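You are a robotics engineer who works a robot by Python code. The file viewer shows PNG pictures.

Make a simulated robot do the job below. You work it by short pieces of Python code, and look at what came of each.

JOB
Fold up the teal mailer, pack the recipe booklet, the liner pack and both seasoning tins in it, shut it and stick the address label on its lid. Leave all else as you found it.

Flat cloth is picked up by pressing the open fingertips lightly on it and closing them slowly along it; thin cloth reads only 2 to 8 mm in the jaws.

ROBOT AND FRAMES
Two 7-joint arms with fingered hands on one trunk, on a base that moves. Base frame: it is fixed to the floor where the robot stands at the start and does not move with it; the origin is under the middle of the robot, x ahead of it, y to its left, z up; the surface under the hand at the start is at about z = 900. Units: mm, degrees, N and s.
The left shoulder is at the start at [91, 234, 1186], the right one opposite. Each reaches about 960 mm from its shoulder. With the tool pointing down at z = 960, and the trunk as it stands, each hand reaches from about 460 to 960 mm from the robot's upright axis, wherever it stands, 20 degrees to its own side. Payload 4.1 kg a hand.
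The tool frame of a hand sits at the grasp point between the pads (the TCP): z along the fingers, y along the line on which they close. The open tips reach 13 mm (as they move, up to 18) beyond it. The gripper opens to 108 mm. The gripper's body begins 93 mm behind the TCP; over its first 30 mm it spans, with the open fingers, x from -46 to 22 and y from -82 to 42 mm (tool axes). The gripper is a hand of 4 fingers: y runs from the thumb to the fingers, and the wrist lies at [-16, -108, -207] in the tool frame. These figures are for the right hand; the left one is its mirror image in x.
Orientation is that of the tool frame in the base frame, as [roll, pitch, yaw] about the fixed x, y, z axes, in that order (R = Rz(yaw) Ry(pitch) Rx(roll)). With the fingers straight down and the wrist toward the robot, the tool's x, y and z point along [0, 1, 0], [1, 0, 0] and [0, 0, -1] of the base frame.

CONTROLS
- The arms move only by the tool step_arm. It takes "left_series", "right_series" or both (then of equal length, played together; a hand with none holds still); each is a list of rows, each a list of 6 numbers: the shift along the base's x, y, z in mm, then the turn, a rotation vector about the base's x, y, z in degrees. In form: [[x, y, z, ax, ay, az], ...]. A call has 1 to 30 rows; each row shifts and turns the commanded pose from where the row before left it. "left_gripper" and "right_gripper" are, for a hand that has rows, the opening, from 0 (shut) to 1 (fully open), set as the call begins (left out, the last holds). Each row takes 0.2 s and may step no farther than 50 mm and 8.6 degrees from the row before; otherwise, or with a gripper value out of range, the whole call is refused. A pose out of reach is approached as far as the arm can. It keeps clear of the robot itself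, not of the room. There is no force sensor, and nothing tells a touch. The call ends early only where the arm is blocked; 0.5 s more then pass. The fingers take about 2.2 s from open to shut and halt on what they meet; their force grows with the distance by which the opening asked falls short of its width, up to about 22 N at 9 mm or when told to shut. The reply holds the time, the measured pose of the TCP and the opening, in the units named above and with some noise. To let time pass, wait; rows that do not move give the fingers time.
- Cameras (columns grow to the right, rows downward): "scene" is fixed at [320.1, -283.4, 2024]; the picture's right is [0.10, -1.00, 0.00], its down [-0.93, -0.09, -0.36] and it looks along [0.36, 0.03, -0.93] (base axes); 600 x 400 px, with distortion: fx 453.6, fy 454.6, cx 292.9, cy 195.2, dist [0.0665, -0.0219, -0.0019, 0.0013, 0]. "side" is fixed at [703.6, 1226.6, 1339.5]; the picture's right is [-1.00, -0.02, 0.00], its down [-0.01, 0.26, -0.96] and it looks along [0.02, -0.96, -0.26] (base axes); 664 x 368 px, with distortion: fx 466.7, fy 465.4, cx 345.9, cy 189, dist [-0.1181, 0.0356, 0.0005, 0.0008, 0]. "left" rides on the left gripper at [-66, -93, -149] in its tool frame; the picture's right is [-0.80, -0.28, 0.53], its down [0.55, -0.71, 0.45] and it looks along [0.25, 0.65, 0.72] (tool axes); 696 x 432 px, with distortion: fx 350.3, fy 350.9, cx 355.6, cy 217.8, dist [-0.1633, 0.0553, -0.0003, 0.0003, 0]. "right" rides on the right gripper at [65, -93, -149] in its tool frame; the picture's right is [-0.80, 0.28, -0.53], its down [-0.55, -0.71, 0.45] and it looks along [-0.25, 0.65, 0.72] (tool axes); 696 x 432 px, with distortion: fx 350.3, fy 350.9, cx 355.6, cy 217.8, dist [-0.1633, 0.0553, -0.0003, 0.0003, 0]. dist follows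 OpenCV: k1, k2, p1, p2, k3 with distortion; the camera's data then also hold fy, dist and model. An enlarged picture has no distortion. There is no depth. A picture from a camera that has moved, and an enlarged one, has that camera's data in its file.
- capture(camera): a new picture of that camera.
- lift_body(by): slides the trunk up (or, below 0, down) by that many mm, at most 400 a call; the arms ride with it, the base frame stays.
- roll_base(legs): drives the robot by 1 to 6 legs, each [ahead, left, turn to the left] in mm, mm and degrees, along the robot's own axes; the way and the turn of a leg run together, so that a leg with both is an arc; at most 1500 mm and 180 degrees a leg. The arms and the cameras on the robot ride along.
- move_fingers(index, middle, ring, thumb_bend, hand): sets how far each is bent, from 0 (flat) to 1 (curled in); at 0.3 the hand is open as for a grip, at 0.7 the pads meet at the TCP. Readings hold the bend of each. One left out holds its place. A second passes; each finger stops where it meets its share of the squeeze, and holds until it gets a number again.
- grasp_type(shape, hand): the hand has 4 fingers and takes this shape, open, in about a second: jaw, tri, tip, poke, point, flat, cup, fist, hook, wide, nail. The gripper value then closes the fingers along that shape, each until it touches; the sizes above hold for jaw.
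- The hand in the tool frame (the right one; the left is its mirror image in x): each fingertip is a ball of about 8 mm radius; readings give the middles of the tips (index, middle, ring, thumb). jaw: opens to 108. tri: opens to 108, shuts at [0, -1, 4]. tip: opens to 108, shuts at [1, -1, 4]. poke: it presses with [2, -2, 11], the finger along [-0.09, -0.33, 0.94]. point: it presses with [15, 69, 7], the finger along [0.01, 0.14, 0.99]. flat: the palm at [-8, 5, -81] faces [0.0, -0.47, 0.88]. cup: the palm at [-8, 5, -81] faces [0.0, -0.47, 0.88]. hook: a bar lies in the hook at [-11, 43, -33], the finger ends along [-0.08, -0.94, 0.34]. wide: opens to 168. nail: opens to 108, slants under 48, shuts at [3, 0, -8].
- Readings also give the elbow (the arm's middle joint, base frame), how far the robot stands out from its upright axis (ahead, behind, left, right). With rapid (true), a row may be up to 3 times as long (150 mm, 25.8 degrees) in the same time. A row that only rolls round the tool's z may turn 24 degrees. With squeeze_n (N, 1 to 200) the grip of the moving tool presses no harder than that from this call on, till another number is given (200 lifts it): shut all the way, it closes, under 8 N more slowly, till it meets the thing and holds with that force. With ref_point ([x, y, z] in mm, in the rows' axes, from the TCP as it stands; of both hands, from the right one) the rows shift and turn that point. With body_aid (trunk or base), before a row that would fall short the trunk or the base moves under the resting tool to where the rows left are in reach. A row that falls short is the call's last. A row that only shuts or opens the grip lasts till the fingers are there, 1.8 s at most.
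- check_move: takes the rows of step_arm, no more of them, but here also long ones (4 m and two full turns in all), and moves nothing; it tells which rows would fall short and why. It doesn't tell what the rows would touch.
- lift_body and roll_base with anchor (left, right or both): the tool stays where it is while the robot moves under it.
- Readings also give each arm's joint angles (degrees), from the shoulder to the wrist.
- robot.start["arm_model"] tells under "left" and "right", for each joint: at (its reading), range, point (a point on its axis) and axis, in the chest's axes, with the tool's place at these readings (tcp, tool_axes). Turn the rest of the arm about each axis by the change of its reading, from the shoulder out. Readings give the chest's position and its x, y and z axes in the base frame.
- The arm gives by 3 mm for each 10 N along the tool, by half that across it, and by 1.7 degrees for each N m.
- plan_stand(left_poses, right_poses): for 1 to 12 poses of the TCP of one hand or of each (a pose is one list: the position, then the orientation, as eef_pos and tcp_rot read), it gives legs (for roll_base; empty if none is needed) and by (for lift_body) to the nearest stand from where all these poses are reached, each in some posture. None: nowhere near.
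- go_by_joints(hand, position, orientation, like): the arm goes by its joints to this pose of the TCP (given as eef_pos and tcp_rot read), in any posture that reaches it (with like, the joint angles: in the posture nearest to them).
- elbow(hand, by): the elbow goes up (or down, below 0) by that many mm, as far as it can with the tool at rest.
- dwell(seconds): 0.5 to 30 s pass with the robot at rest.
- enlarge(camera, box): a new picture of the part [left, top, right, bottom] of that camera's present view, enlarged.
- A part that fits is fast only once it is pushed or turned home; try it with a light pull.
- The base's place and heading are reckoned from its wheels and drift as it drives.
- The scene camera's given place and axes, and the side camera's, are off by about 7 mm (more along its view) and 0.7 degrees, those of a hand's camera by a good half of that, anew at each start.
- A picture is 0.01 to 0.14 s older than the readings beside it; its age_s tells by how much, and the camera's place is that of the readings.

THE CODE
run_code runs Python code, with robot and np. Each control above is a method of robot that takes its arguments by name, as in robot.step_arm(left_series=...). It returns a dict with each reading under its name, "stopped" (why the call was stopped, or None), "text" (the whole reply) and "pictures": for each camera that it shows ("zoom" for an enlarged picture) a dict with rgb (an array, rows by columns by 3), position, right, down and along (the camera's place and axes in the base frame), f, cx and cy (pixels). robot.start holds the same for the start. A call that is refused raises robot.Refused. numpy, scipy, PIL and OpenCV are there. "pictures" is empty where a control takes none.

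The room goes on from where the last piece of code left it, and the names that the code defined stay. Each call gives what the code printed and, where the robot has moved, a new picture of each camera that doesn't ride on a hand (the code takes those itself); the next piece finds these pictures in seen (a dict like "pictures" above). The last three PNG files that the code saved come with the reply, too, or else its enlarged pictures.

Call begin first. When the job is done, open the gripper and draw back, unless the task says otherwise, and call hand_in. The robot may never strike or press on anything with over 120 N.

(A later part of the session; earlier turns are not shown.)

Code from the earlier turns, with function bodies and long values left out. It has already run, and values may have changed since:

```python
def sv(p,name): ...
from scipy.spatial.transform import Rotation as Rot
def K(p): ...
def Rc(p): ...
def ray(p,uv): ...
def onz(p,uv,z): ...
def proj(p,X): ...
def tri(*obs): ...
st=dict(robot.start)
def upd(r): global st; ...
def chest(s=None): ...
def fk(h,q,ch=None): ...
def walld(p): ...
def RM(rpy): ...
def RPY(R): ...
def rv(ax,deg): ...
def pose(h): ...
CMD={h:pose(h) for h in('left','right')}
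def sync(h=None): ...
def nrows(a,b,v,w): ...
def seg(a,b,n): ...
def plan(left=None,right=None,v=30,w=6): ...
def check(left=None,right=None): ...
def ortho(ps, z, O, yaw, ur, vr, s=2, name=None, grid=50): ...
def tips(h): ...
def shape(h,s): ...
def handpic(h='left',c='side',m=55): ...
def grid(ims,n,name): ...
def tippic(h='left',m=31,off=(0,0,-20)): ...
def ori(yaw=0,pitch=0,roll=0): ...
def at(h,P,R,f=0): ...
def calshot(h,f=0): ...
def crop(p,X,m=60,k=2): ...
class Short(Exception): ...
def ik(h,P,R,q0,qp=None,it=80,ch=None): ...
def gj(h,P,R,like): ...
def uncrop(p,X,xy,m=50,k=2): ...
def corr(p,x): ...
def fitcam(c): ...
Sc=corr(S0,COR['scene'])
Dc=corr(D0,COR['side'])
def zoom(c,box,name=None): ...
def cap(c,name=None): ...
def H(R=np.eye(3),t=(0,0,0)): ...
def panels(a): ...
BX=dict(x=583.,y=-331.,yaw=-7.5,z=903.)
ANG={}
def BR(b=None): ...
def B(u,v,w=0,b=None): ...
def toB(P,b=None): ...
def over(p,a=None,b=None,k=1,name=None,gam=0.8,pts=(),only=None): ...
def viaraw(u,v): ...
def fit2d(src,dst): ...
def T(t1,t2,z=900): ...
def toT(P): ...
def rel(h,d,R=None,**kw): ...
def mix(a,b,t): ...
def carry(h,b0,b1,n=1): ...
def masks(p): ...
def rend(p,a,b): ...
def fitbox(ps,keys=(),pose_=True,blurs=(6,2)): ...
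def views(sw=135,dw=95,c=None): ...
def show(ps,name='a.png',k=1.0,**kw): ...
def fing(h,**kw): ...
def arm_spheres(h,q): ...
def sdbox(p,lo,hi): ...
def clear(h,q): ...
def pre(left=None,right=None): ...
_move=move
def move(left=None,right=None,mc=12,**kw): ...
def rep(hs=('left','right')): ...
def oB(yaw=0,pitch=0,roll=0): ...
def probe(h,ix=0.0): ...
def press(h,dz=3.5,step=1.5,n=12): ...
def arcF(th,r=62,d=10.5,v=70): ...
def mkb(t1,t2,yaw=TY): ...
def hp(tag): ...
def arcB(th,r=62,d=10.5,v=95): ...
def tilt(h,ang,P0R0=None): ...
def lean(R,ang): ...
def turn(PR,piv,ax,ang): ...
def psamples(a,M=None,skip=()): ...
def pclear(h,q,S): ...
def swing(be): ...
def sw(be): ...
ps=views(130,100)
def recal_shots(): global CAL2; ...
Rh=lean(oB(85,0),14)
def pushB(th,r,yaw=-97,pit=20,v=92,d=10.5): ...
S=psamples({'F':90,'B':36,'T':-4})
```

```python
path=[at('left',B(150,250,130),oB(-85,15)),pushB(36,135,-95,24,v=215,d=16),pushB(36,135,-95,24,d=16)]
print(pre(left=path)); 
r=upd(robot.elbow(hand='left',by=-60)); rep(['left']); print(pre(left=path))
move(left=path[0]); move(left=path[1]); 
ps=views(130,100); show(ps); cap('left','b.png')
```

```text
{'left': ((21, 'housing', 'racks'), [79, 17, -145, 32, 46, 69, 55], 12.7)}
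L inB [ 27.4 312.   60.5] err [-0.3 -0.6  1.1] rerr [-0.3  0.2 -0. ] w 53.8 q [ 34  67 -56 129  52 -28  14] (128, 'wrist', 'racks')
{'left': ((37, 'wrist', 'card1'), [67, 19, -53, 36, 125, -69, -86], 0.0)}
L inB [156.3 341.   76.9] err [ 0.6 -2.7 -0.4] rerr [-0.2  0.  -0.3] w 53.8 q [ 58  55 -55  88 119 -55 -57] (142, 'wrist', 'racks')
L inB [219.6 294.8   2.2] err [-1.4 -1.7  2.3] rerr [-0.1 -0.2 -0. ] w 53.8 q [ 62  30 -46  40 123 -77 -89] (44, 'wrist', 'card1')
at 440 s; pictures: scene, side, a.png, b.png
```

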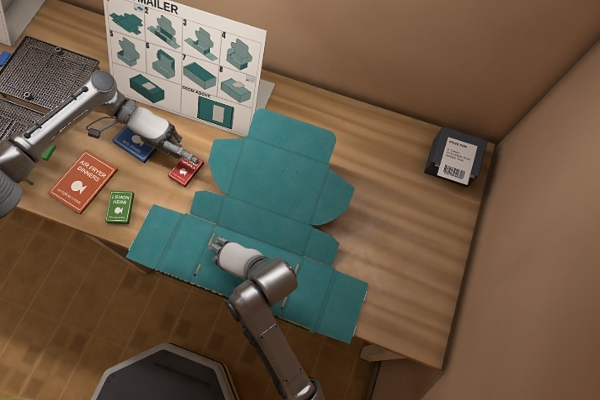

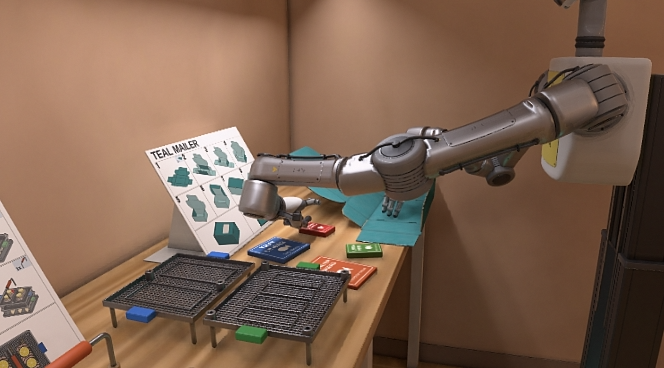

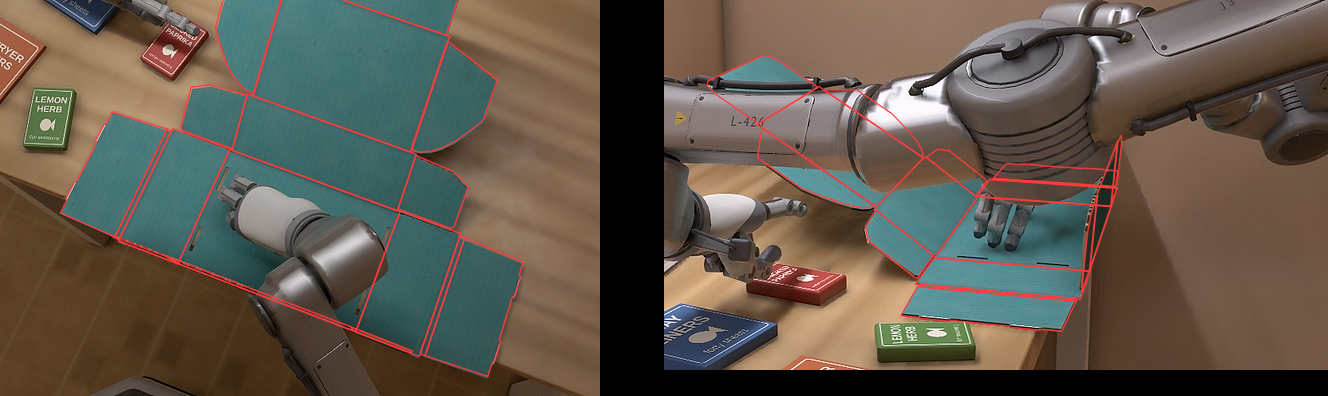

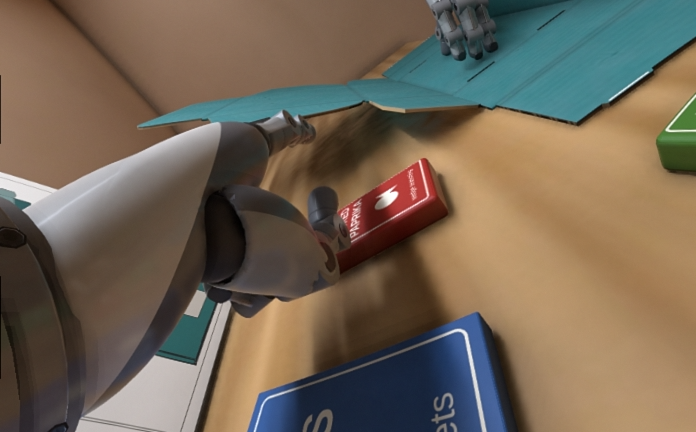

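```python
move(left=[pushB(37,135,-95,24,v=160,d=14),pushB(39,135,-95,24,v=92,d=14)],v=12)
move(left=[pushB(th,135-(th-40)*0.4,-95-min(th-40,30)*0.25,24-(th-40)*0.1) for th in range(45,76,5)],v=8,w=2)
ANG['B']=70; ps=views(130,110,B(40,0,120)); fitbox(ps,['B','T'],blurs=(6,2)); rep(['right'])
move(left=[pushB(th,135-(th-40)*0.4,-102.5,24-(th-40)*0.1) for th in range(80,101,5)],v=8,w=2)
ANG['B']=95; ps2=views(130,110,B(40,0,120)); fitbox(ps2,['B','T'],blurs=(6,2)); rep(['right']); grid([p['rgb'] for p in ps]+[over(p) for p in ps2],2,'a.png')
```

```text
L inB [215.8 169.5   8.8] err [-0.9 -4.3  1.3] rerr [-0.1 -0.1  0.1] w 54.5 q [ 65  23 -51  46 122 -66 -81] (49, 'wrist', 'card1')
L inB [155.2 173.7  53.3] err [ 0.3 -0.7  0.5] rerr [ 0.3 -0.   0.4] w 57.1 q [ 64  34 -57  72 121 -63 -68] (113, 'wrist', 'card1')
box T [571.8 -15.6] yaw -13.9 {'F': 87, 'B': 79, 'DL': 0, 'T': -2}
R inB [ 9.5 21.5 10.1] err [ 2.2 -0.2  6.1] rerr [ 1.1 -0.8  0. ] w 100.7 q [ 18  38 -26 128  59 -77 -36] (88, 'palm', 'table')
L inB [106.9 178.4  50.7] err [-0.4 -0.5  1.9] rerr [-0.2 -0.   0.2] w 55.4 q [ 62  40 -61  87 118 -56 -61] (129, 'palm', 'table')
box T [572.  -15.6] yaw -13.9 {'F': 87, 'B': 103, 'DL': 0, 'T': -4}
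R inB [ 9.3 21.5 10.1] err [ 2.1 -0.1  6.1] rerr [ 1.1 -0.8  0.1] w 100.7 q [ 18  38 -26 128  59 -77 -36] (89, 'palm', 'table')
at 451 s; pictures: scene, side, a.png
```

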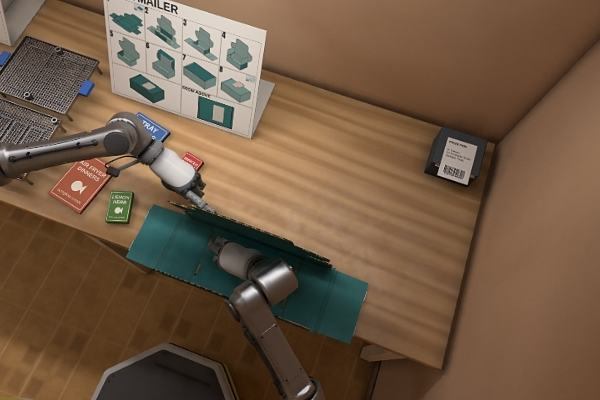

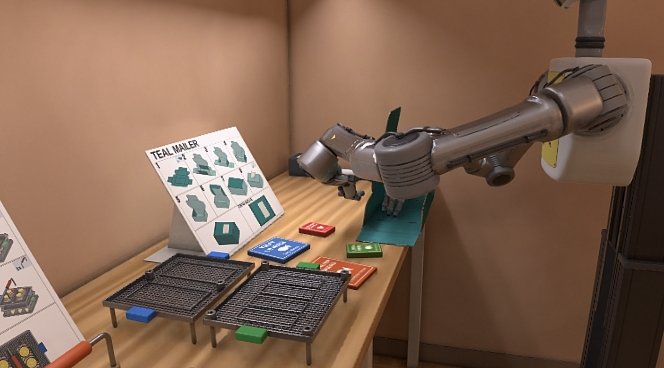

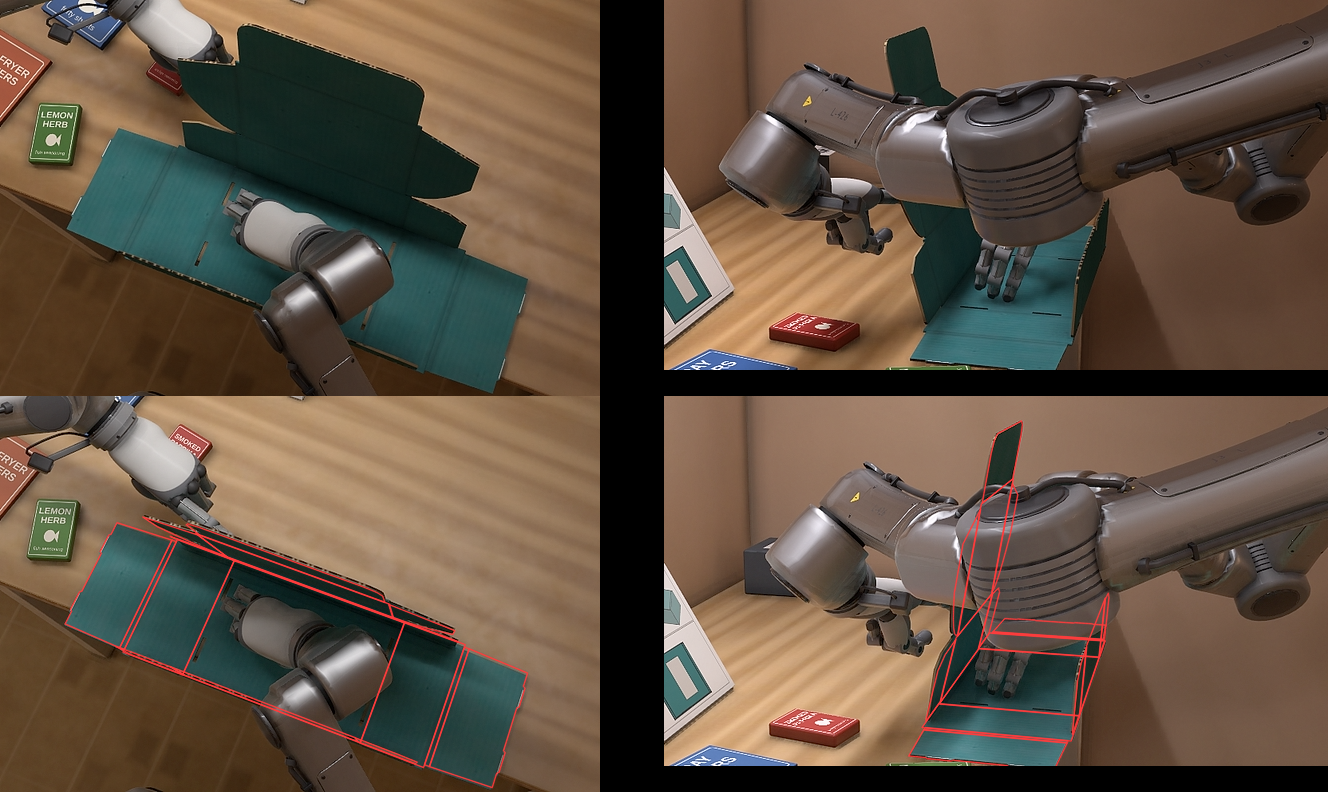

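```python
move(left=[pushB(th,135-(th-40)*0.4,-100,20) for th in range(90,54,-10)],v=14,w=3)
move(left=at('left',arcB(58,125,14,230),oB(-92,15)))
move(left=(B(40,300,150),oB(-50,0)))
shape('left','jaw'); upd(robot.dwell(seconds=1.5))
Rl=oB(-25,1)
move(left=(B(13,250,60),Rl),lg=0.87); move(left=(B(13,250,18),Rl),v=15); press('left',6,n=16)
rel('right',[0,0,130],v=20)
ANG['B']=65; ps=views(130,110,B(40,0,120)); fitbox(ps,['B','T'],blurs=(6,2)); show(ps)
```

```text
L inB [185.4 174.2  41.9] err [-1.4 -2.5 -0.2] rerr [-0.3  0.1 -0.1] w 56.5 q [ 65  29 -54  61 120 -66 -72] (86, 'wrist7', 'card1')
L inB [175.1 324.3  42. ] err [-0.6 -0.3 -1.5] rerr [-0.3 -0.  -0.2] w 56.5 q [ 60  47 -56  75 122 -63 -69] (116, 'wrist7', 'card1')
L inB [ 38.6 299.9 150.4] err [-1.3  0.3  0.4] rerr [-0.1 -0.2  0.1] w 56.5 q [ 69  68 -73 133  61 -51  39] (231, 'palm', 'table')
L inB [ 11.9 249.9  60.9] err [-1.1  0.2  0.9] rerr [-0.  -0.2  0. ] w 94.6 q [ 55  52 -76 135  27 -74  74] (143, 'palm', 'table')
L inB [ 13.5 248.8  20. ] err [ 0.2 -1.3  2. ] rerr [ 0.  -0.1 -0.2] w 96.2 q [ 52  50 -79 131  21 -71  74] (102, 'palm', 'table')
press 7 6.099999999999909 [ 7.4  9.2 13.7  8.9]
R inB [  9.1  20.3 132.3] err [ 1.6 -1.2 -1.7] rerr [ 0.2 -0.2 -0. ] w 106.2 q [ 30  42 -19 135  70 -88 -23] (145, 'elbow', 'rwall')
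box T [572.1 -15.5] yaw -13.9 {'F': 87, 'B': 63, 'DL': 0, 'T': -5}
at 473 s; pictures: scene, side, a.png
```

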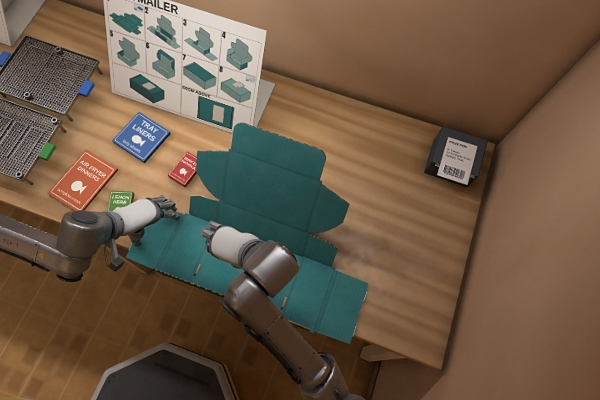

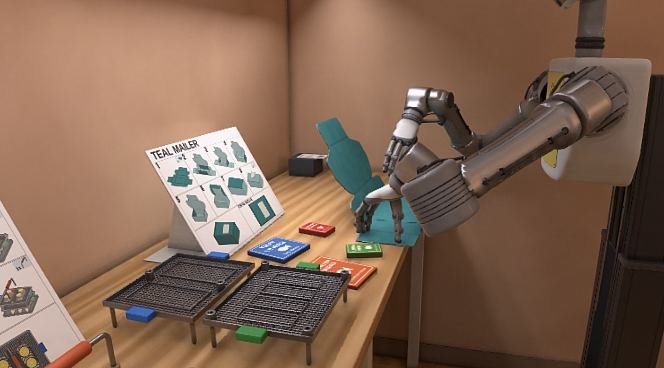

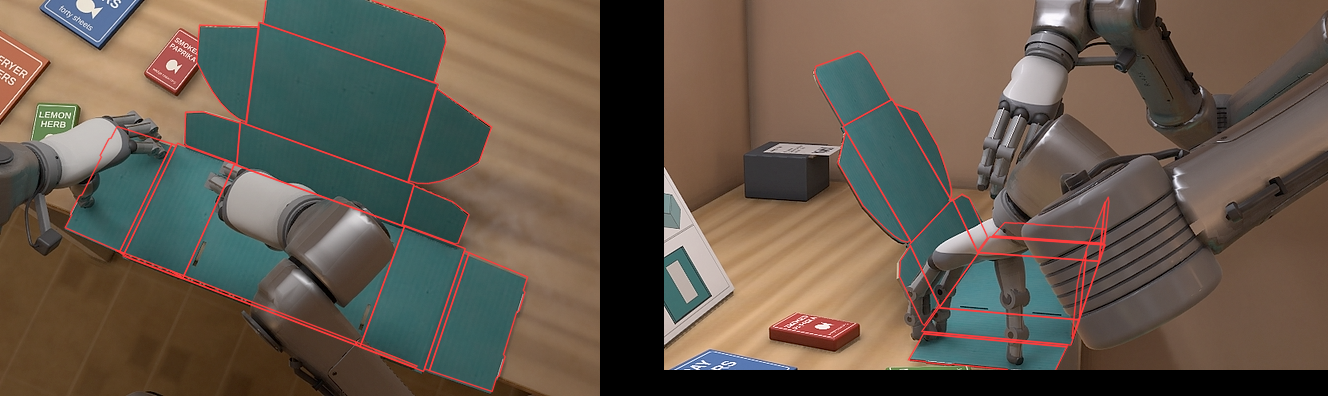

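```python
probe('right'); upd(robot.dwell(seconds=1.5))
def pushR(th,r,yaw,pit,v,d=10.5): return at('right',arcB(th,r,d,v),oB(yaw,pit))
appr=[at('right',B(30,-100,170),oB(75,-15)),at('right',B(100,-205,130),oB(80,-18)),at('right',B(178,-205,100),oB(90,-15)),at('right',B(168,-135,98),oB(98,2)),pushR(60,118,100,12,-90,14)]
ths=list(range(65,136,10))
fold=[pushR(th,118,100-(th-65)*0.1,12-(th-65)*0.22,-90+max(0,th-85)*1.8) for th in ths]
def track(h,path,angs=None,q=None):
    q=np.array(q if q is not None else st[h+'_joint angles']); cur=CMD[h]
    for i,t in enumerate(path):
        n=nrows(cur,t,25,5); P,R=cur
        for d in seg(cur,t,n):
            P=P+np.array(d[:3]); R=Rot.from_rotvec(np.radians(d[3:])).as_matrix()@R; q,e,_=ik(h,P,R,q,it=6)
        cur=t; print(i,np.round(q).astype(int),round(e,1),clear(h,q),pclear(h,q,psamples(dict(ANG,**(angs[i] if angs else {})))))
track('right',appr+fold,[{}]*5+[{'B':t} for t in ths])
```

```text
[[12.3, 104.4, -26.7], [-11.5, -7.5, -60.3], [-27.7, -10.4, -67.7], [11.0, 34.1, -28.1]]
0 [  31   61   -6  117   91 -103  -28] 0.0 (57, 'elbow', 'rwall') (135, 'palm', 'DR')
1 [  39   60  -14   89   85 -105  -55] 0.0 (73, 'elbow', 'rwall') (95, 'palm', 'DR')
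2 [  58   49  -24   52   79 -102  -83] 0.0 (94, 'wrist', 'rwall') (70, 'palm', 'DR')
3 [  60   42  -21   40   87 -104  -94] 0.0 (110, 'wrist', 'rwall') (23, 'palm', 'DR')
4 [  56   39  -17   42   93 -105  -93] 0.0 (129, 'palm', 'table') (-6, 'palm', 'DR')
5 [  53   41  -15   50   95 -105  -88] 0.0 (131, 'wrist', 'rwall') (-13, 'palm', 'DR')
6 [  47   44  -14   64   96 -104  -80] 0.0 (135, 'wrist', 'rwall') (-9, 'palm', 'DR')
7 [  43   46  -12   74   97 -104  -74] 0.0 (136, 'elbow', 'rwall') (-2, 'palm', 'DR')
8 [  39   48  -12   84   97 -102  -67] 0.0 (124, 'elbow', 'rwall') (6, 'palm', 'DR')
9 [  35   49  -12   93   96 -100  -61] 0.0 (116, 'elbow', 'rwall') (16, 'palm', 'DR')
10 [ 32  49 -12 101  94 -98 -55] 0.0 (110, 'elbow', 'rwall') (25, 'palm', 'DR')
11 [ 30  49 -13 108  92 -97 -50] 0.0 (107, 'elbow', 'rwall') (36, 'palm', 'DR')
12 [ 28  49 -14 114  89 -95 -45] 0.0 (107, 'elbow', 'rwall') (45, 'palm', 'T')
at 478 s; pictures: scene, side
```

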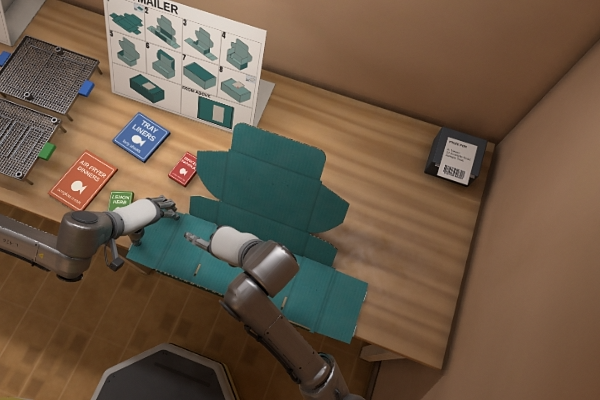

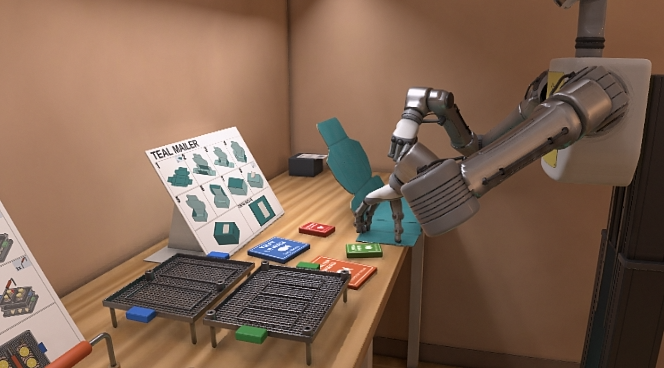

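```python
def tuck(minc=70,by=-50):
    if clear('right',st['right_joint angles'])[0]<minc and clear('right',st['right_joint angles'])[1]=='elbow':
        upd(robot.elbow(hand='right',by=by)); rep(['right'])
appr[3]=at('right',B(168,-135,98),oB(99,10)); appr[4]=pushR(60,118,101,20,-94,14)
for t in appr:
    move(right=t); tuck()
ps=views(130,110,B(40,0,120)); show(ps)
```

```text
R inB [  15.1 -208.   171.3] err [ 0.8 -1.  -0.3] rerr [-0.  -0.1 -0.3] w 54.2 q [ 32  67 -11 118  94 -97 -28] (40, 'elbow', 'rwall')
R inB [  15.2 -207.8  171.3] err [ 0.9 -0.8 -0.3] rerr [-0.  -0.2 -0.2] w 54.2 q [  30   59   -4  118   90 -106  -28] (65, 'elbow', 'rwall')
R inB [  94.4 -314.7  135.5] err [ 0.4 -1.8 -1.8] rerr [ 0.2 -0.1  0. ] w 54.2 q [  40   64  -19   90   89 -100  -55] (57, 'elbow', 'rwall')
R inB [  94.7 -314.7  135.8] err [ 0.7 -1.9 -1.5] rerr [ 0.3 -0.6  0.1] w 54.2 q [  38   53   -4   90   77 -112  -57] (92, 'elbow', 'rwall')
R inB [ 190.7 -315.8   99.2] err [-0.5 -3.1 -2.4] rerr [ 0.2  0.3 -0.3] w 54.2 q [  57   50  -24   54   80 -102  -82] (90, 'wrist', 'rwall')
right hand would fall short: row 5 (row 5: the arm is stretched; short by 18.0 mm and 5.0 degrees; the last pose is in reach with the trunk moved by -50.0 mm; with body_aid the robot looks for a place from which the rows are in reach)
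right fingertips at the last pose, as now bent (base frame): [[683.0, -327.0, 1001.0], [696.0, -445.0, 1015.0], [711.0, -450.0, 1021.0], [678.0, -396.0, 989.0]]
Traceback (most recent call last):
  File "code63", line 7, in <module>
    move(right=t); tuck()
    ~~~~^^^^^^^^^
  File "code29", line 32, in move
    return _move(left,right,**kw)
  File "code14", line 10, in move
    if not c['text'].startswith('every row'): print(c['text'][:900]); raise Short('check')
                                                                      ^^^^^^^^^^^^^^^^^^^^
Short: check
at 485 s; pictures: scene, side
```

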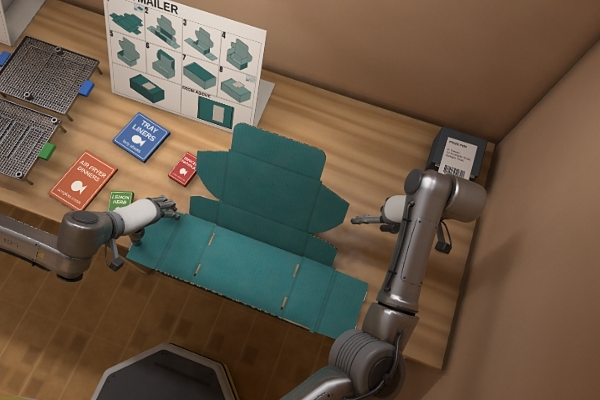

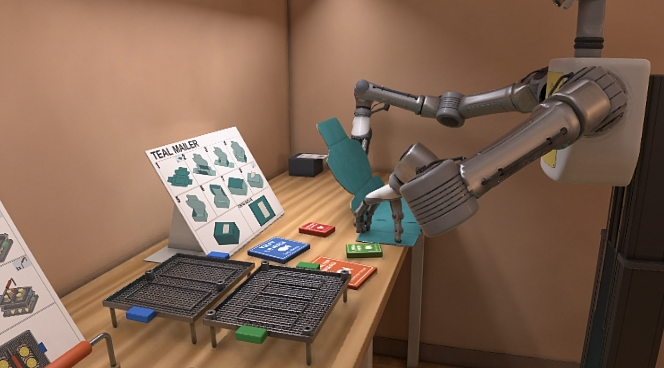

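```python
appr2=[at('right',B(148,-150,62),oB(92,3)),pushR(60,70,95,12,-97,14)]
ths=list(range(65,96,10))
fold=[pushR(th,70+max(0,th-72)*1.6,95+(th-65)*0.25,12,-97+max(0,th-80)*1.0) for th in ths]
track('right',appr2+fold,[{}]*2+[{'B':t} for t in ths])
for t in appr2: move(right=t,v=15)
move(right=fold,v=8,w=2)
ANG['B']=95; ps=views(130,110,B(40,0,120)); fitbox(ps,['B','T'],blurs=(6,2)); show(ps); rep(['left'])
```

```text
0 [  49   45  -17   54   90 -100  -86] 0.0 (87, 'wrist', 'rwall') (39, 'palm', 'DR')
1 [ 44  42 -14  57  95 -99 -86] 0.0 (87, 'palm', 'table') (9, 'palm', 'DR')
2 [ 43  43 -14  61  96 -99 -83] 0.0 (93, 'palm', 'table') (8, 'palm', 'DR')
3 [  43   43  -14   63   97 -101  -83] 0.0 (103, 'palm', 'table') (7, 'palm', 'DR')
4 [  43   44  -13   66   98 -103  -82] 0.0 (123, 'palm', 'table') (7, 'palm', 'DR')
5 [  42   45  -13   72  100 -105  -78] 0.0 (140, 'elbow', 'rwall') (18, 'palm', 'DR')
R inB [ 164.7 -252.7   28.8] err [ 0.6 -0.4 -1.5] rerr [ 0.1  0.1 -0.1] w 54.2 q [  48   46  -16   55   90 -100  -85] (85, 'wrist', 'rwall')
R inB [ 151.7 -193.4    5. ] err [ 2.  -1.6 -1.2] rerr [-0.1  0.2 -0.4] w 52.5 q [ 44  42 -13  58  95 -99 -85] (89, 'palm', 'table')
R inB [ 116.2 -173.9   58.3] err [ 0.5 -0.2 -1.6] rerr [-0.  -0.2 -0.4] w 56.7 q [  42   48  -16   73  104 -102  -78] (128, 'elbow', 'rwall')
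box T [569.  -13.7] yaw -14.5 {'F': 87, 'B': 89, 'DL': 0, 'T': -4}
L inB [ 15.4 245.9  12.9] err [ 1.2 -2.8  6.9] rerr [ 0.4 -0.2 -0.5] w 93.8 q [ 51  50 -79 130  20 -71  74] (94, 'palm', 'table')
at 491 s; pictures: scene, side, a.png
```

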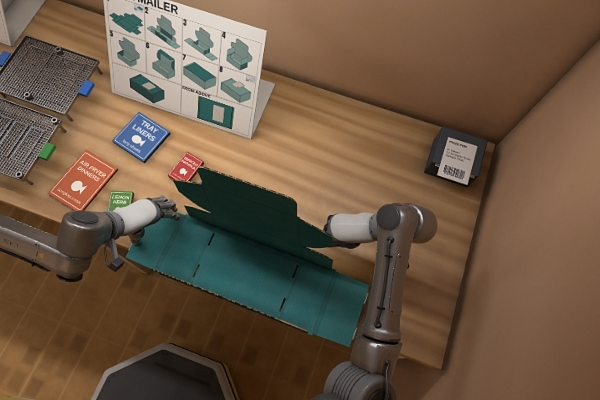

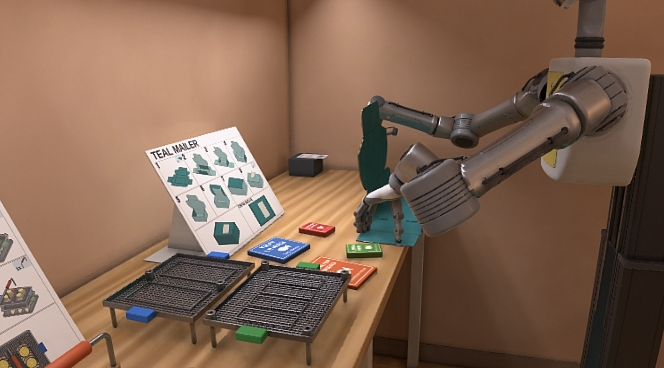

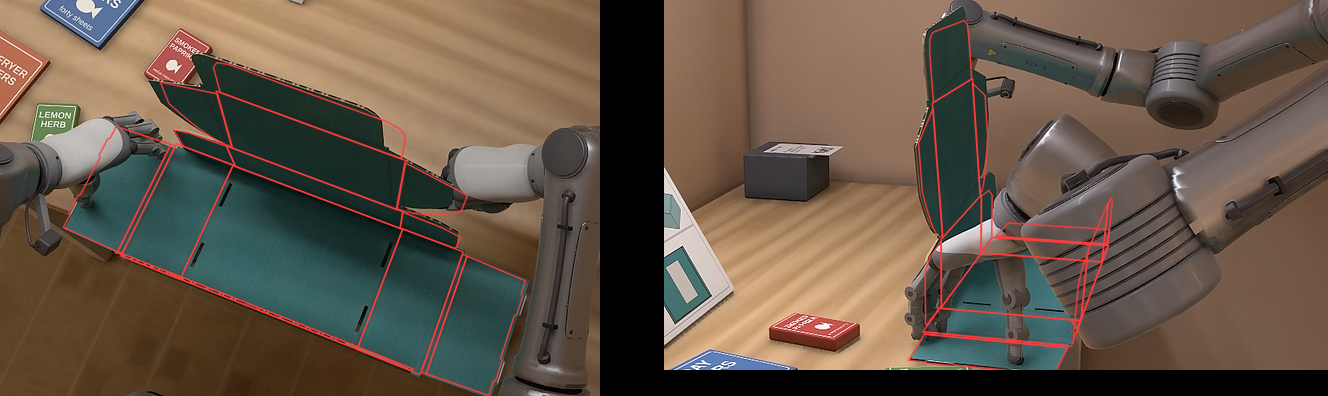

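```python
BX.update(mkb(571,-15.5,-13.9))
move(right=[pushR(98,96,102,11,-75),pushR(106,92,101,8,-60),pushR(114,90,99,4,-45)],v=6,w=2); tuck()
ANG['B']=110; ps=views(130,110,B(40,0,120)); fitbox(ps,['B','T'],blurs=(6,2)); show(ps); rep(['left'])
```

```text
R inB [  81.  -147.9   48.8] err [ 1.4 -2.1 -1.3] rerr [ 0.2 -0.3 -0.1] w 54.5 q [ 34  51 -18  93  99 -94 -66] (107, 'elbow', 'rwall')
box T [550.9 -11.1] yaw -18.0 {'F': 87, 'B': 100, 'DL': 0, 'T': -4}
L inB [ 18.4 245.2  12.8] err [ 1.1 -2.6  6.8] rerr [ 0.3 -0.4 -0.7] w 95.3 q [ 51  50 -79 130  20 -70  74] (95, 'palm', 'table')
at 494 s; pictures: scene, side, a.png
```

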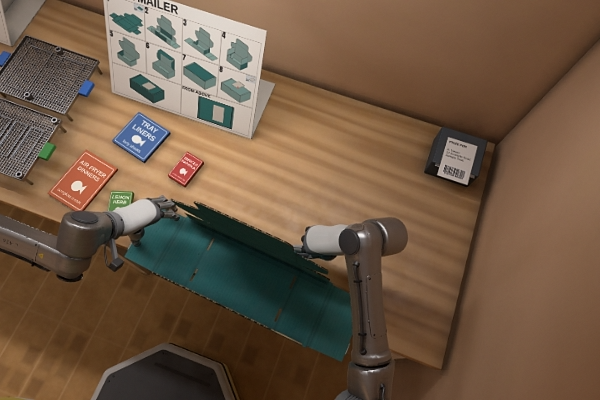

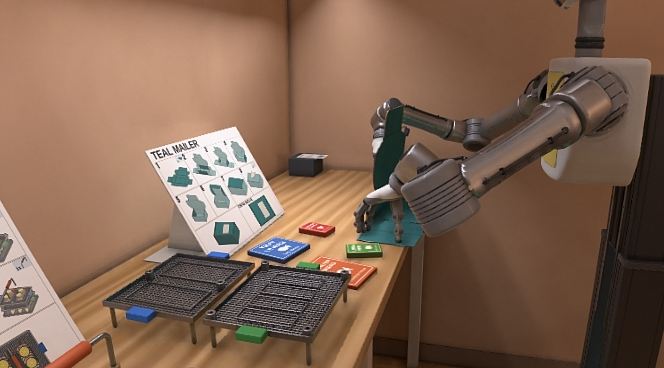

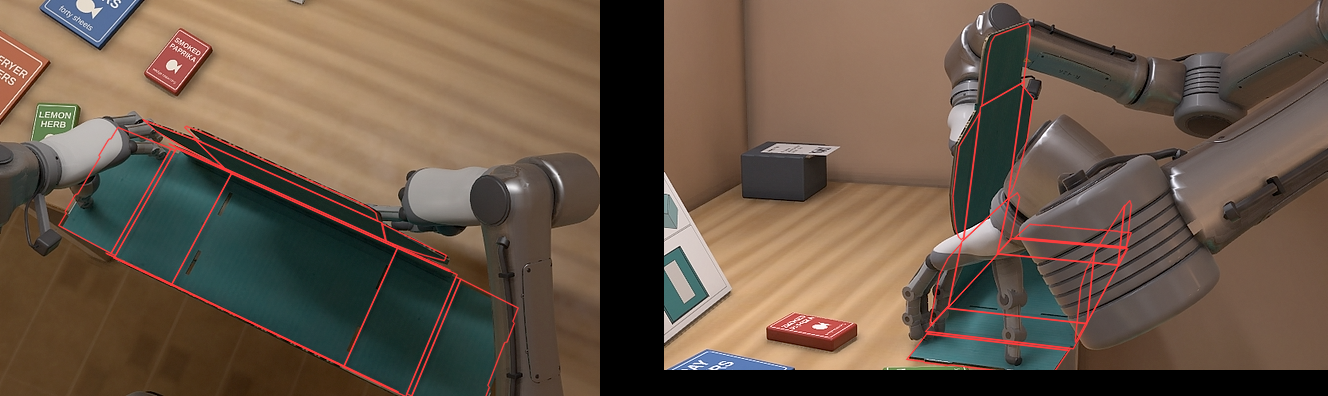

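```python
move(right=[pushR(90,88,100,10,-75),pushR(75,74,97,12,-97),pushR(60,70,95,12,-97,14)],v=10,w=3)
ANG['B']=65; ps=views(130,110,B(40,0,120)); fitbox(ps,['B','T'],blurs=(6,2))
for t in [at('right',B(148,-150,62),oB(92,3)),at('right',B(150,-207,90),oB(88,-15)),at('right',B(90,-207,135),oB(82,-18)),at('right',B(30,-100,170),oB(75,-15)),(B(-20,20,170),oB(50,0))]:
    move(right=t); tuck()
shape('right','jaw'); upd(robot.dwell(seconds=1.5))
ps=views(130,110,B(40,0,120)); fitbox(ps,['B','T','F'],blurs=(6,2)); show(ps)
track('right',[(B(-81,80,135),oB(0,5)),(B(-81,80,55),oB(0,5)),(B(-81,80,12),oB(0,8))])
```

```text
R inB [ 148.1 -193.6    4.4] err [ 1.9 -2.2 -2.1] rerr [ 0.3  0.  -0.1] w 56.4 q [ 35  48 -14  74 101 -93 -77] (89, 'palm', 'table')
box T [538.7 -16.3] yaw -20.4 {'F': 87, 'B': 67, 'DL': 0, 'T': -4}
R inB [ 167.6 -255.4   26.8] err [ 1.4 -2.1 -1.7] rerr [ 0.3 -0.2  0. ] w 56.2 q [ 34  55 -14  76  97 -93 -74] (64, 'wrist', 'rwall')
R inB [ 162.4 -316.8   89.1] err [ 2.3 -0.5 -1.3] rerr [ 0.1 -0.  -0.3] w 56.2 q [ 36  63 -18  85  88 -97 -62] (60, 'elbow', 'rwall')
R inB [ 163.5 -316.9   89.3] err [ 3.3 -1.  -1.1] rerr [ 0.4 -0.1 -0.3] w 56.2 q [  35   52   -3   84   77 -108  -64] (68, 'wrist', 'rwall')
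R inB [  90.8 -319.7  139. ] err [ 1.3 -3.  -2.2] rerr [-0.1 -0.3 -0.2] w 56.2 q [ 25  70  -7 104  92 -98 -47] (25, 'elbow', 'rwall')
R inB [  90.3 -319.9  139. ] err [ 0.8 -3.  -2.2] rerr [ 0.2 -0.3 -0.2] w 56.2 q [  25   60    3  104   84 -110  -48] (53, 'elbow', 'rwall')
R inB [  14.9 -210.4  169.2] err [-0.4 -0.7 -1.2] rerr [-0.1 -0.  -0.1] w 56.2 q [ 20  72  -2 128  95 -93 -19] (17, 'elbow', 'rwall')
R inB [  14.8 -210.4  168.9] err [-0.5 -0.7 -1.5] rerr [ 0.2 -0.1  0. ] w 56.2 q [  20   62    4  128   92 -104  -19] (42, 'elbow', 'rwall')
R inB [-20.4  18.7 167.4] err [-0.8 -1.  -2.6] rerr [-0.  0.  0.] w 56.2 q [ 122   71 -147  144   12  -25   98] (127, 'elbow', 'rwall')
box T [542.  -16.4] yaw -20.1 {'F': 88, 'B': 69, 'DL': 0, 'T': -6}
0 [ 124   34 -138  144   32  -77  166] 132.7 (245, 'palm', 'table') (147, 'palm', 'DL')
1 [ 110   24 -142  144   24  -84  172] 57.1 (138, 'palm', 'table') (54, 'palm', 'F')
2 [ 100   21 -143  144   20  -92  172] 14.2 (97, 'palm', 'table') (10, 'palm', 'F')
at 512 s; pictures: scene, side, a.png
```

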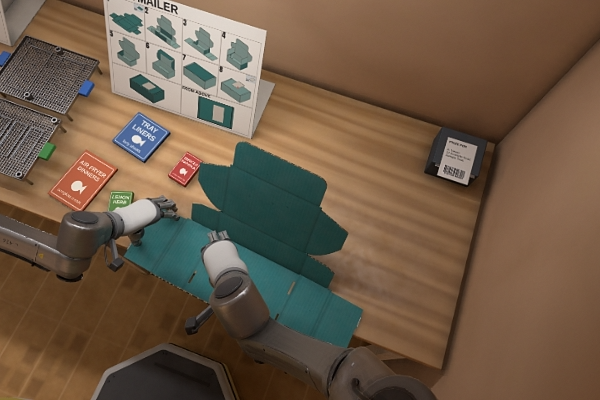

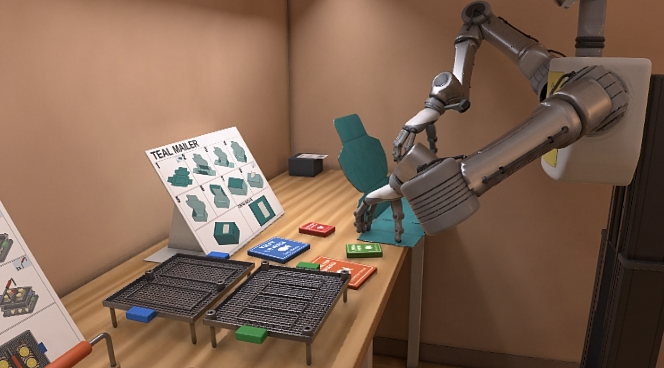

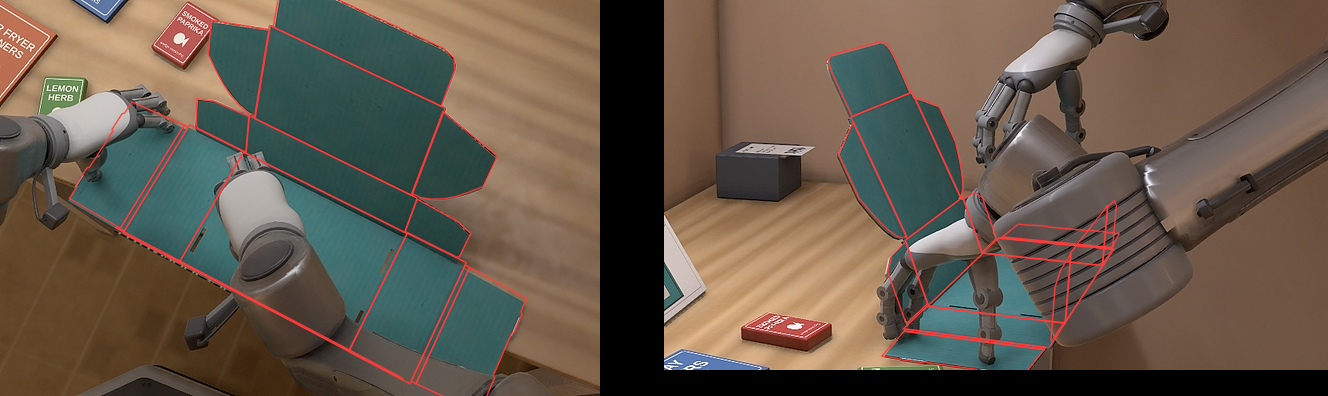

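```python
rel('left',[0,0,30],v=10); move(left=(B(0,260,190),oB(-30,0)))
r=upd(robot.roll_base(legs=[[0,65,0]])); sync(); print(st['robot x, y, heading'],toT(st['chest position']))
tR=(T(640,-230,1120),oB(70,-10)); q,e,_=ik('right',*tR,[35,55,-15,100,85,-100,-45]); print(np.round(q),e)
q0=np.array(st['right_joint angles']); S=psamples(ANG)
for t in np.linspace(0,1,9):
    qq=q0+(q-q0)*t; print(toB(fk('right',qq)[0]),clear('right',qq),pclear('right',qq,S))
```

```text
L inB [ 14.7 252.3  35.6] err [-1.4 -1.3 -0.4] rerr [ 0.  -0.3 -0.1] w 93.5 q [ 53  51 -78 132  23 -73  74] (119, 'palm', 'table')
L inB [ -1.  259.2 191. ] err [-1.3 -0.4  1. ] rerr [-0.1 -0.3  0.2] w 93.6 q [ 69  62 -69 143  51 -71  65] (252, 'elbow', 'racks')
[110.8, 200.3, -14.0] [  63.2  225.5 1279.6]
[  36.   64.   -3.   99.   92. -102.  -33.] 4.021585908434565e-13
[-34.9  89.8 170.6] (198, 'elbow', 'rwall') (169, 'palm', 'T')
[ 41.8 107.7 185.4] (195, 'elbow', 'rwall') (127, 'palm', 'DL')
[106.  109.9 206.8] (190, 'elbow', 'rwall') (91, 'palm', 'K')
[154.8  91.3 227.1] (182, 'elbow', 'rwall') (61, 'palm', 'K')
[185.4  52.3 239.9] (173, 'elbow', 'rwall') (43, 'palm', 'K')
[196.2  -2.1 242.8] (161, 'elbow', 'rwall') (35, 'palm', 'K')
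[187.6 -65.5 237.3] (148, 'elbow', 'rwall') (27, 'palm', 'K')
[ 161.5 -133.1  227.4] (135, 'elbow', 'rwall') (25, 'palm', 'K')
[ 120.2 -201.9  217. ] (122, 'elbow', 'rwall') (81, 'palm', 'K')
at 516 s; pictures: scene, side
```

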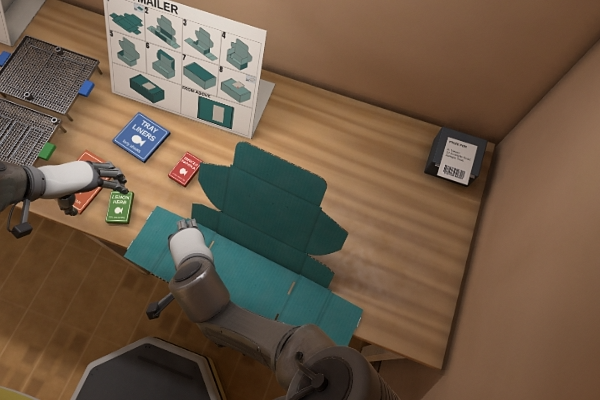

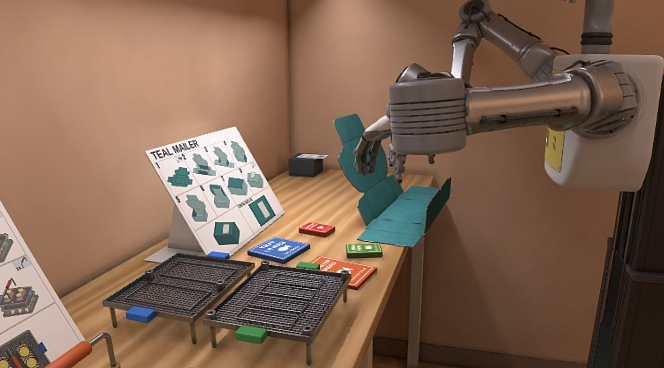

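```python
move(right=(B(0,-120,190),oB(50,0)))
move(right=(B(20,-250,170),oB(60,-5)))
for i in range(3):
    if st['right_elbow'][2]>1230:
        upd(robot.elbow(hand='right',by=-150)); rep(['right']); print(st['right_elbow'])
```

```text
right hand would fall short: row 2, 3 (row 2: joint 3, 4 at its end (1 is at the shoulder); short by 18.0 mm and 0.0 degrees; another posture of the arm reaches the last pose; with body_aid the robot looks for a place from which the rows are in reach)
right fingertips at the last pose, as now bent (base frame): [[529.0, -227.0, 1089.0], [537.0, -243.0, 1088.0], [546.0, -257.0, 1093.0], [429.0, -301.0, 1091.0]]
Traceback (most recent call last):
  File "code68", line 2, in <module>
    move(right=(B(0,-120,190),oB(50,0)))
    ~~~~^^^^^^^^^^^^^^^^^^^^^^^^^^^^^^^^
  File "code29", line 32, in move
    return _move(left,right,**kw)
  File "code14", line 10, in move
    if not c['text'].startswith('every row'): print(c['text'][:900]); raise Short('check')
                                                                      ^^^^^^^^^^^^^^^^^^^^
Short: check
at 516 s; pictures: scene, side
```

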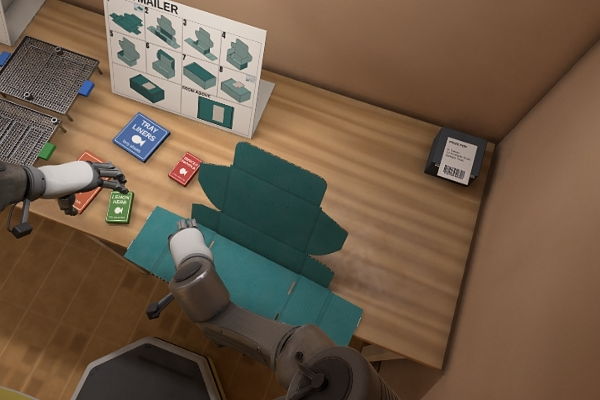

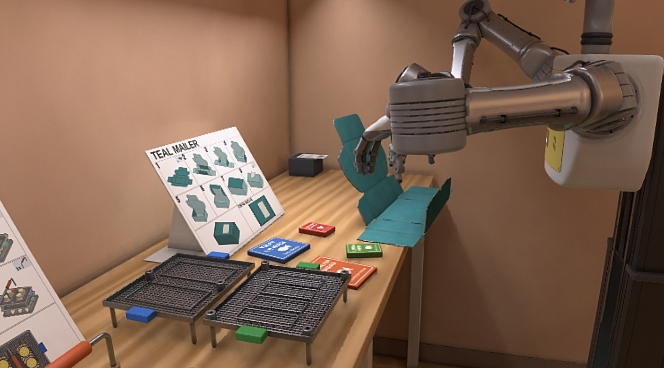

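```python
move(right=(B(10,70,170),oB(85,0)))
move(right=(B(15,-220,170),oB(80,-5)))
for i in range(4):
    if st['right_elbow'][2]>1230:
        upd(robot.elbow(hand='right',by=-150)); rep(['right']); print(st['right_elbow'])
```

```text
R inB [  9.7  65.6 169.3] err [-1.8 -4.  -0.7] rerr [ 0.4  0.  -0.2] w 104.4 q [ 111   76 -118  133  111  -22  -21] (168, 'elbow', 'rwall')
R inB [  13.9 -226.2  171. ] err [-3.2 -5.4  1. ] rerr [0.4 0.  0. ] w 104.4 q [  99  104 -110  114  132  -55  -64] (81, 'elbow', 'rwall')
R inB [  12.4 -224.7  169.7] err [-4.1 -3.5 -0.3] rerr [ 0.4  0.  -0.2] w 104.4 q [  8  87   0 114 114 -76 -48] (58, 'elbow', 'rwall')
[79.9, -430.7, 1267.8]
R inB [  12.5 -225.   169.5] err [-4.1 -3.8 -0.5] rerr [ 0.4 -0.1 -0.1] w 104.4 q [  12   61   18  115   99 -105  -41] (103, 'elbow', 'rwall')
[126.7, -394.0, 1120.5]
at 526 s; pictures: scene, side
```

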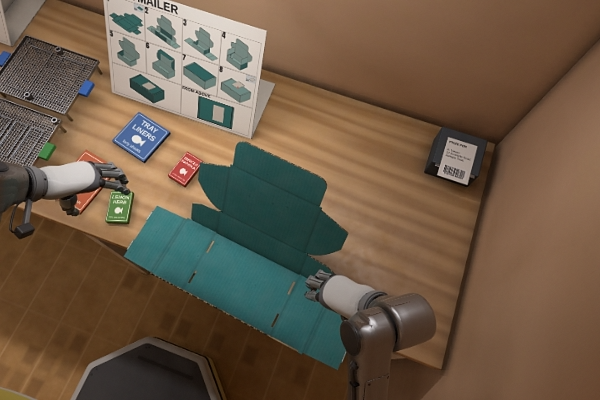

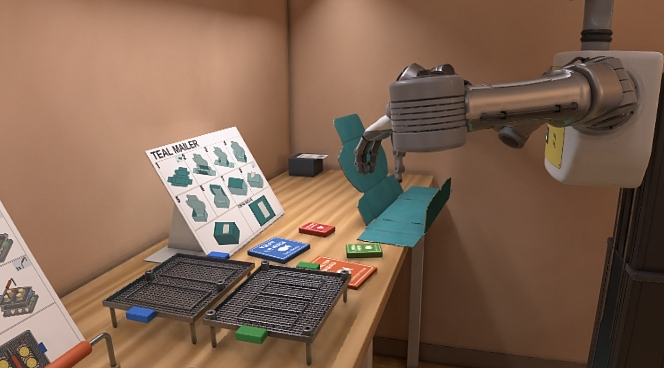

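```python
def resync(*hs):
    hs=hs or ('left','right'); E={h:[] for h in hs}
    for d in([0,0,4],[0,0,-4],[3,0,3],[-3,0,-3],[0,3,3],[0,-3,-3]):
        _move(quiet=True,chk=False,**{h:(CMD[h][0]+d,None) for h in hs})
        for h in hs: E[h].append(np.r_[pose(h)[0]-CMD[h][0],Rot.from_matrix(pose(h)[1]@CMD[h][1].T).as_rotvec()])
    for h in hs:
        e=np.mean(E[h],0); CMD[h]=(CMD[h][0]+e[:3],Rot.from_rotvec(e[3:]).as_matrix()@CMD[h][1]); print('resync',h,e[:3],np.degrees(e[3:]))
resync()
probe('left'); probe('right'); upd(robot.dwell(seconds=1.5))
move(left=at('left',B(-10,170,170),oB(-35,15)),right=at('right',B(20,-120,150),oB(70,8)))
recal_shots()
```

```text
resync left [-1.2 -2.3  1.5] [ 0.2  0.  -0. ]
resync right [-2.5 -4.5  0.2] [0.4 0.  0. ]
[[-13.6, 103.7, -27.6], [11.0, -7.7, -62.4], [26.7, -10.0, -67.7], [-10.8, 36.5, -27.7]]
[[12.3, 101.5, -22.0], [-11.5, -7.4, -60.4], [-27.3, -9.8, -68.1], [10.8, 33.6, -28.3]]
L inB [-79.7 233.3 117.3] err [-1.7 -0.7  0.8] rerr [-0.2  0.2  0.1] w 53.0 q [ 105   42 -137  144  -13  -63  131] (199, 'palm', 'table')
R inB [  -2.3 -218.   107.4] err [-0.7  0.2 -0.9] rerr [-0. -0.  0.] w 54.4 q [ -2  57  22 117  99 -88 -43] (109, 'elbow', 'rwall')
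at 542 s; pictures: scene, side, a.png
```

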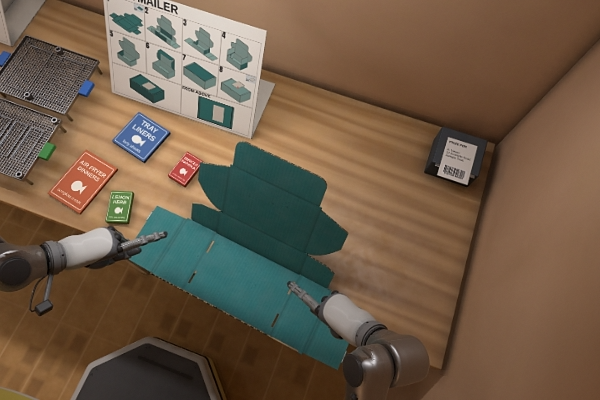

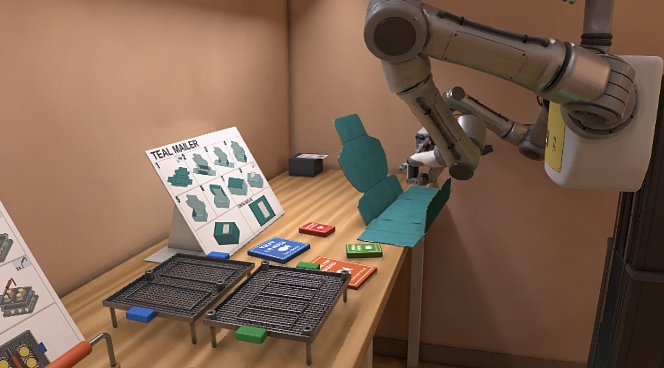

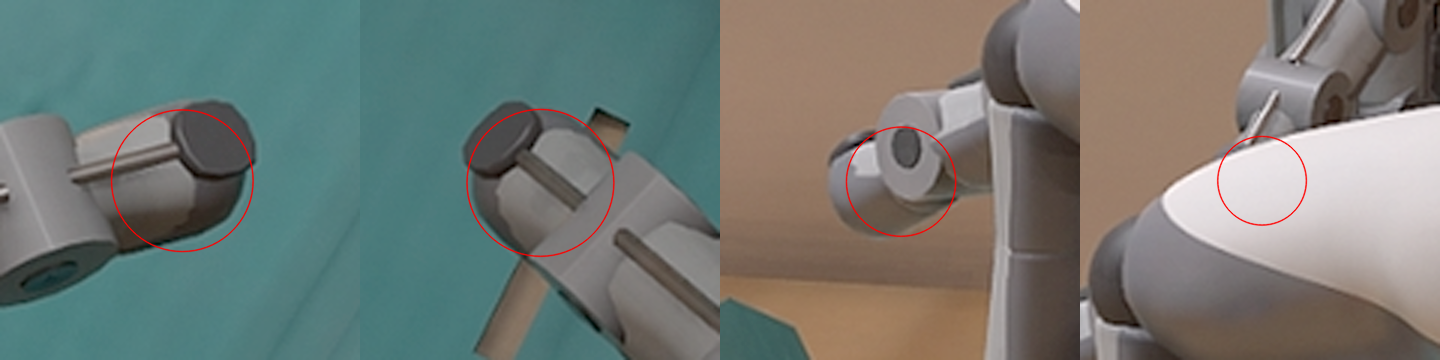

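```python
move(right=at('right',B(60,-205,135),oB(85,-15)))
move(left=(B(-81,0,150),oB(0,5)))
shape('left','jaw'); upd(robot.dwell(seconds=1))
for i in range(3):
    if st['left_elbow'][2]>1260: upd(robot.elbow(hand='left',by=-120)); rep(['left']); print(st['left_elbow'])
ps=views(130,110,B(40,0,120)); fitbox(ps,['B','T','F'],blurs=(6,2))
move(left=(B(-81,-90,130),oB(0,5)),lg=0.42)
track('left',[(B(-81,-90,55),oB(0,5)),(B(-81,-90,14),oB(0,6))])
move(left=(B(-80,-90,55),oB(0,5)),v=15)
upd(robot.step_arm(left_series=[[0]*6],left_gripper=0)); upd(robot.dwell(seconds=0.7)); print(toB(tips('left')))
ps=views(130,110,B(40,0,120)); fitbox(ps,['B','T','F'],blurs=(6,2)); show(ps)
```

```text
R inB [  64.5 -314.6  134.9] err [ 0.3 -1.1 -0.5] rerr [ 0.1  0.  -0.3] w 54.4 q [  19   71    0   98   95 -101  -59] (82, 'elbow', 'rwall')
L inB [-81.3   0.2 149.4] err [-0.2  0.3 -0.6] rerr [ 0.   0.1 -0.2] w 53.0 q [ 124    2 -102  120   64  -75  146] (239, 'palm', 'table')
L inB [-81.9  -0.2 150.1] err [-1.   0.1  0.1] rerr [ 0.  -0.  -0.2] w 105.2 q [103   3 -91 119  55 -97 134] (238, 'palm', 'table')
[565.5, 175.0, 1347.0]
L inB [-81.9  -0.3 150. ] err [-1. -0.  0.] rerr [ 0.   0.1 -0.2] w 105.2 q [  86    0  -82  118   44 -113  122] (238, 'palm', 'table')
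[566.3, 190.5, 1231.6]
box T [539.2 -15.7] yaw -20.3 {'F': 88, 'B': 67, 'DL': 0, 'T': -3}
L inB [-79.6 -88.1 127.9] err [ 2.   1.3 -2.1] rerr [ 0.   0.1 -0. ] w 52.3 q [100 -10 -88 101  53 -98 128] (221, 'palm', 'table')
0 [ 95 -14 -97  96  48 -92 130] 0.0 (147, 'palm', 'table') (51, 'palm', 'F')
1 [  92  -16 -103   93   45  -90  132] 0.0 (110, 'palm', 'table') (11, 'palm', 'F')
L inB [-79.7 -90.4  54.9] err [ 0.2 -0.5 -0.1] rerr [ 0.  0. -0.] w 46.0 q [ 97 -14 -98  97  50 -91 132] (148, 'palm', 'table')
[[-75.9 -98.2  52. ]
 [-75.9 -80.8  50.5]
 [-77.1 -62.7  55. ]
 [-88.9 -91.7  52.2]]
box T [533.9  -8.3] yaw -15.3 {'F': 88, 'B': 65, 'DL': 0, 'T': -3}
at 558 s; pictures: scene, side, a.png
```

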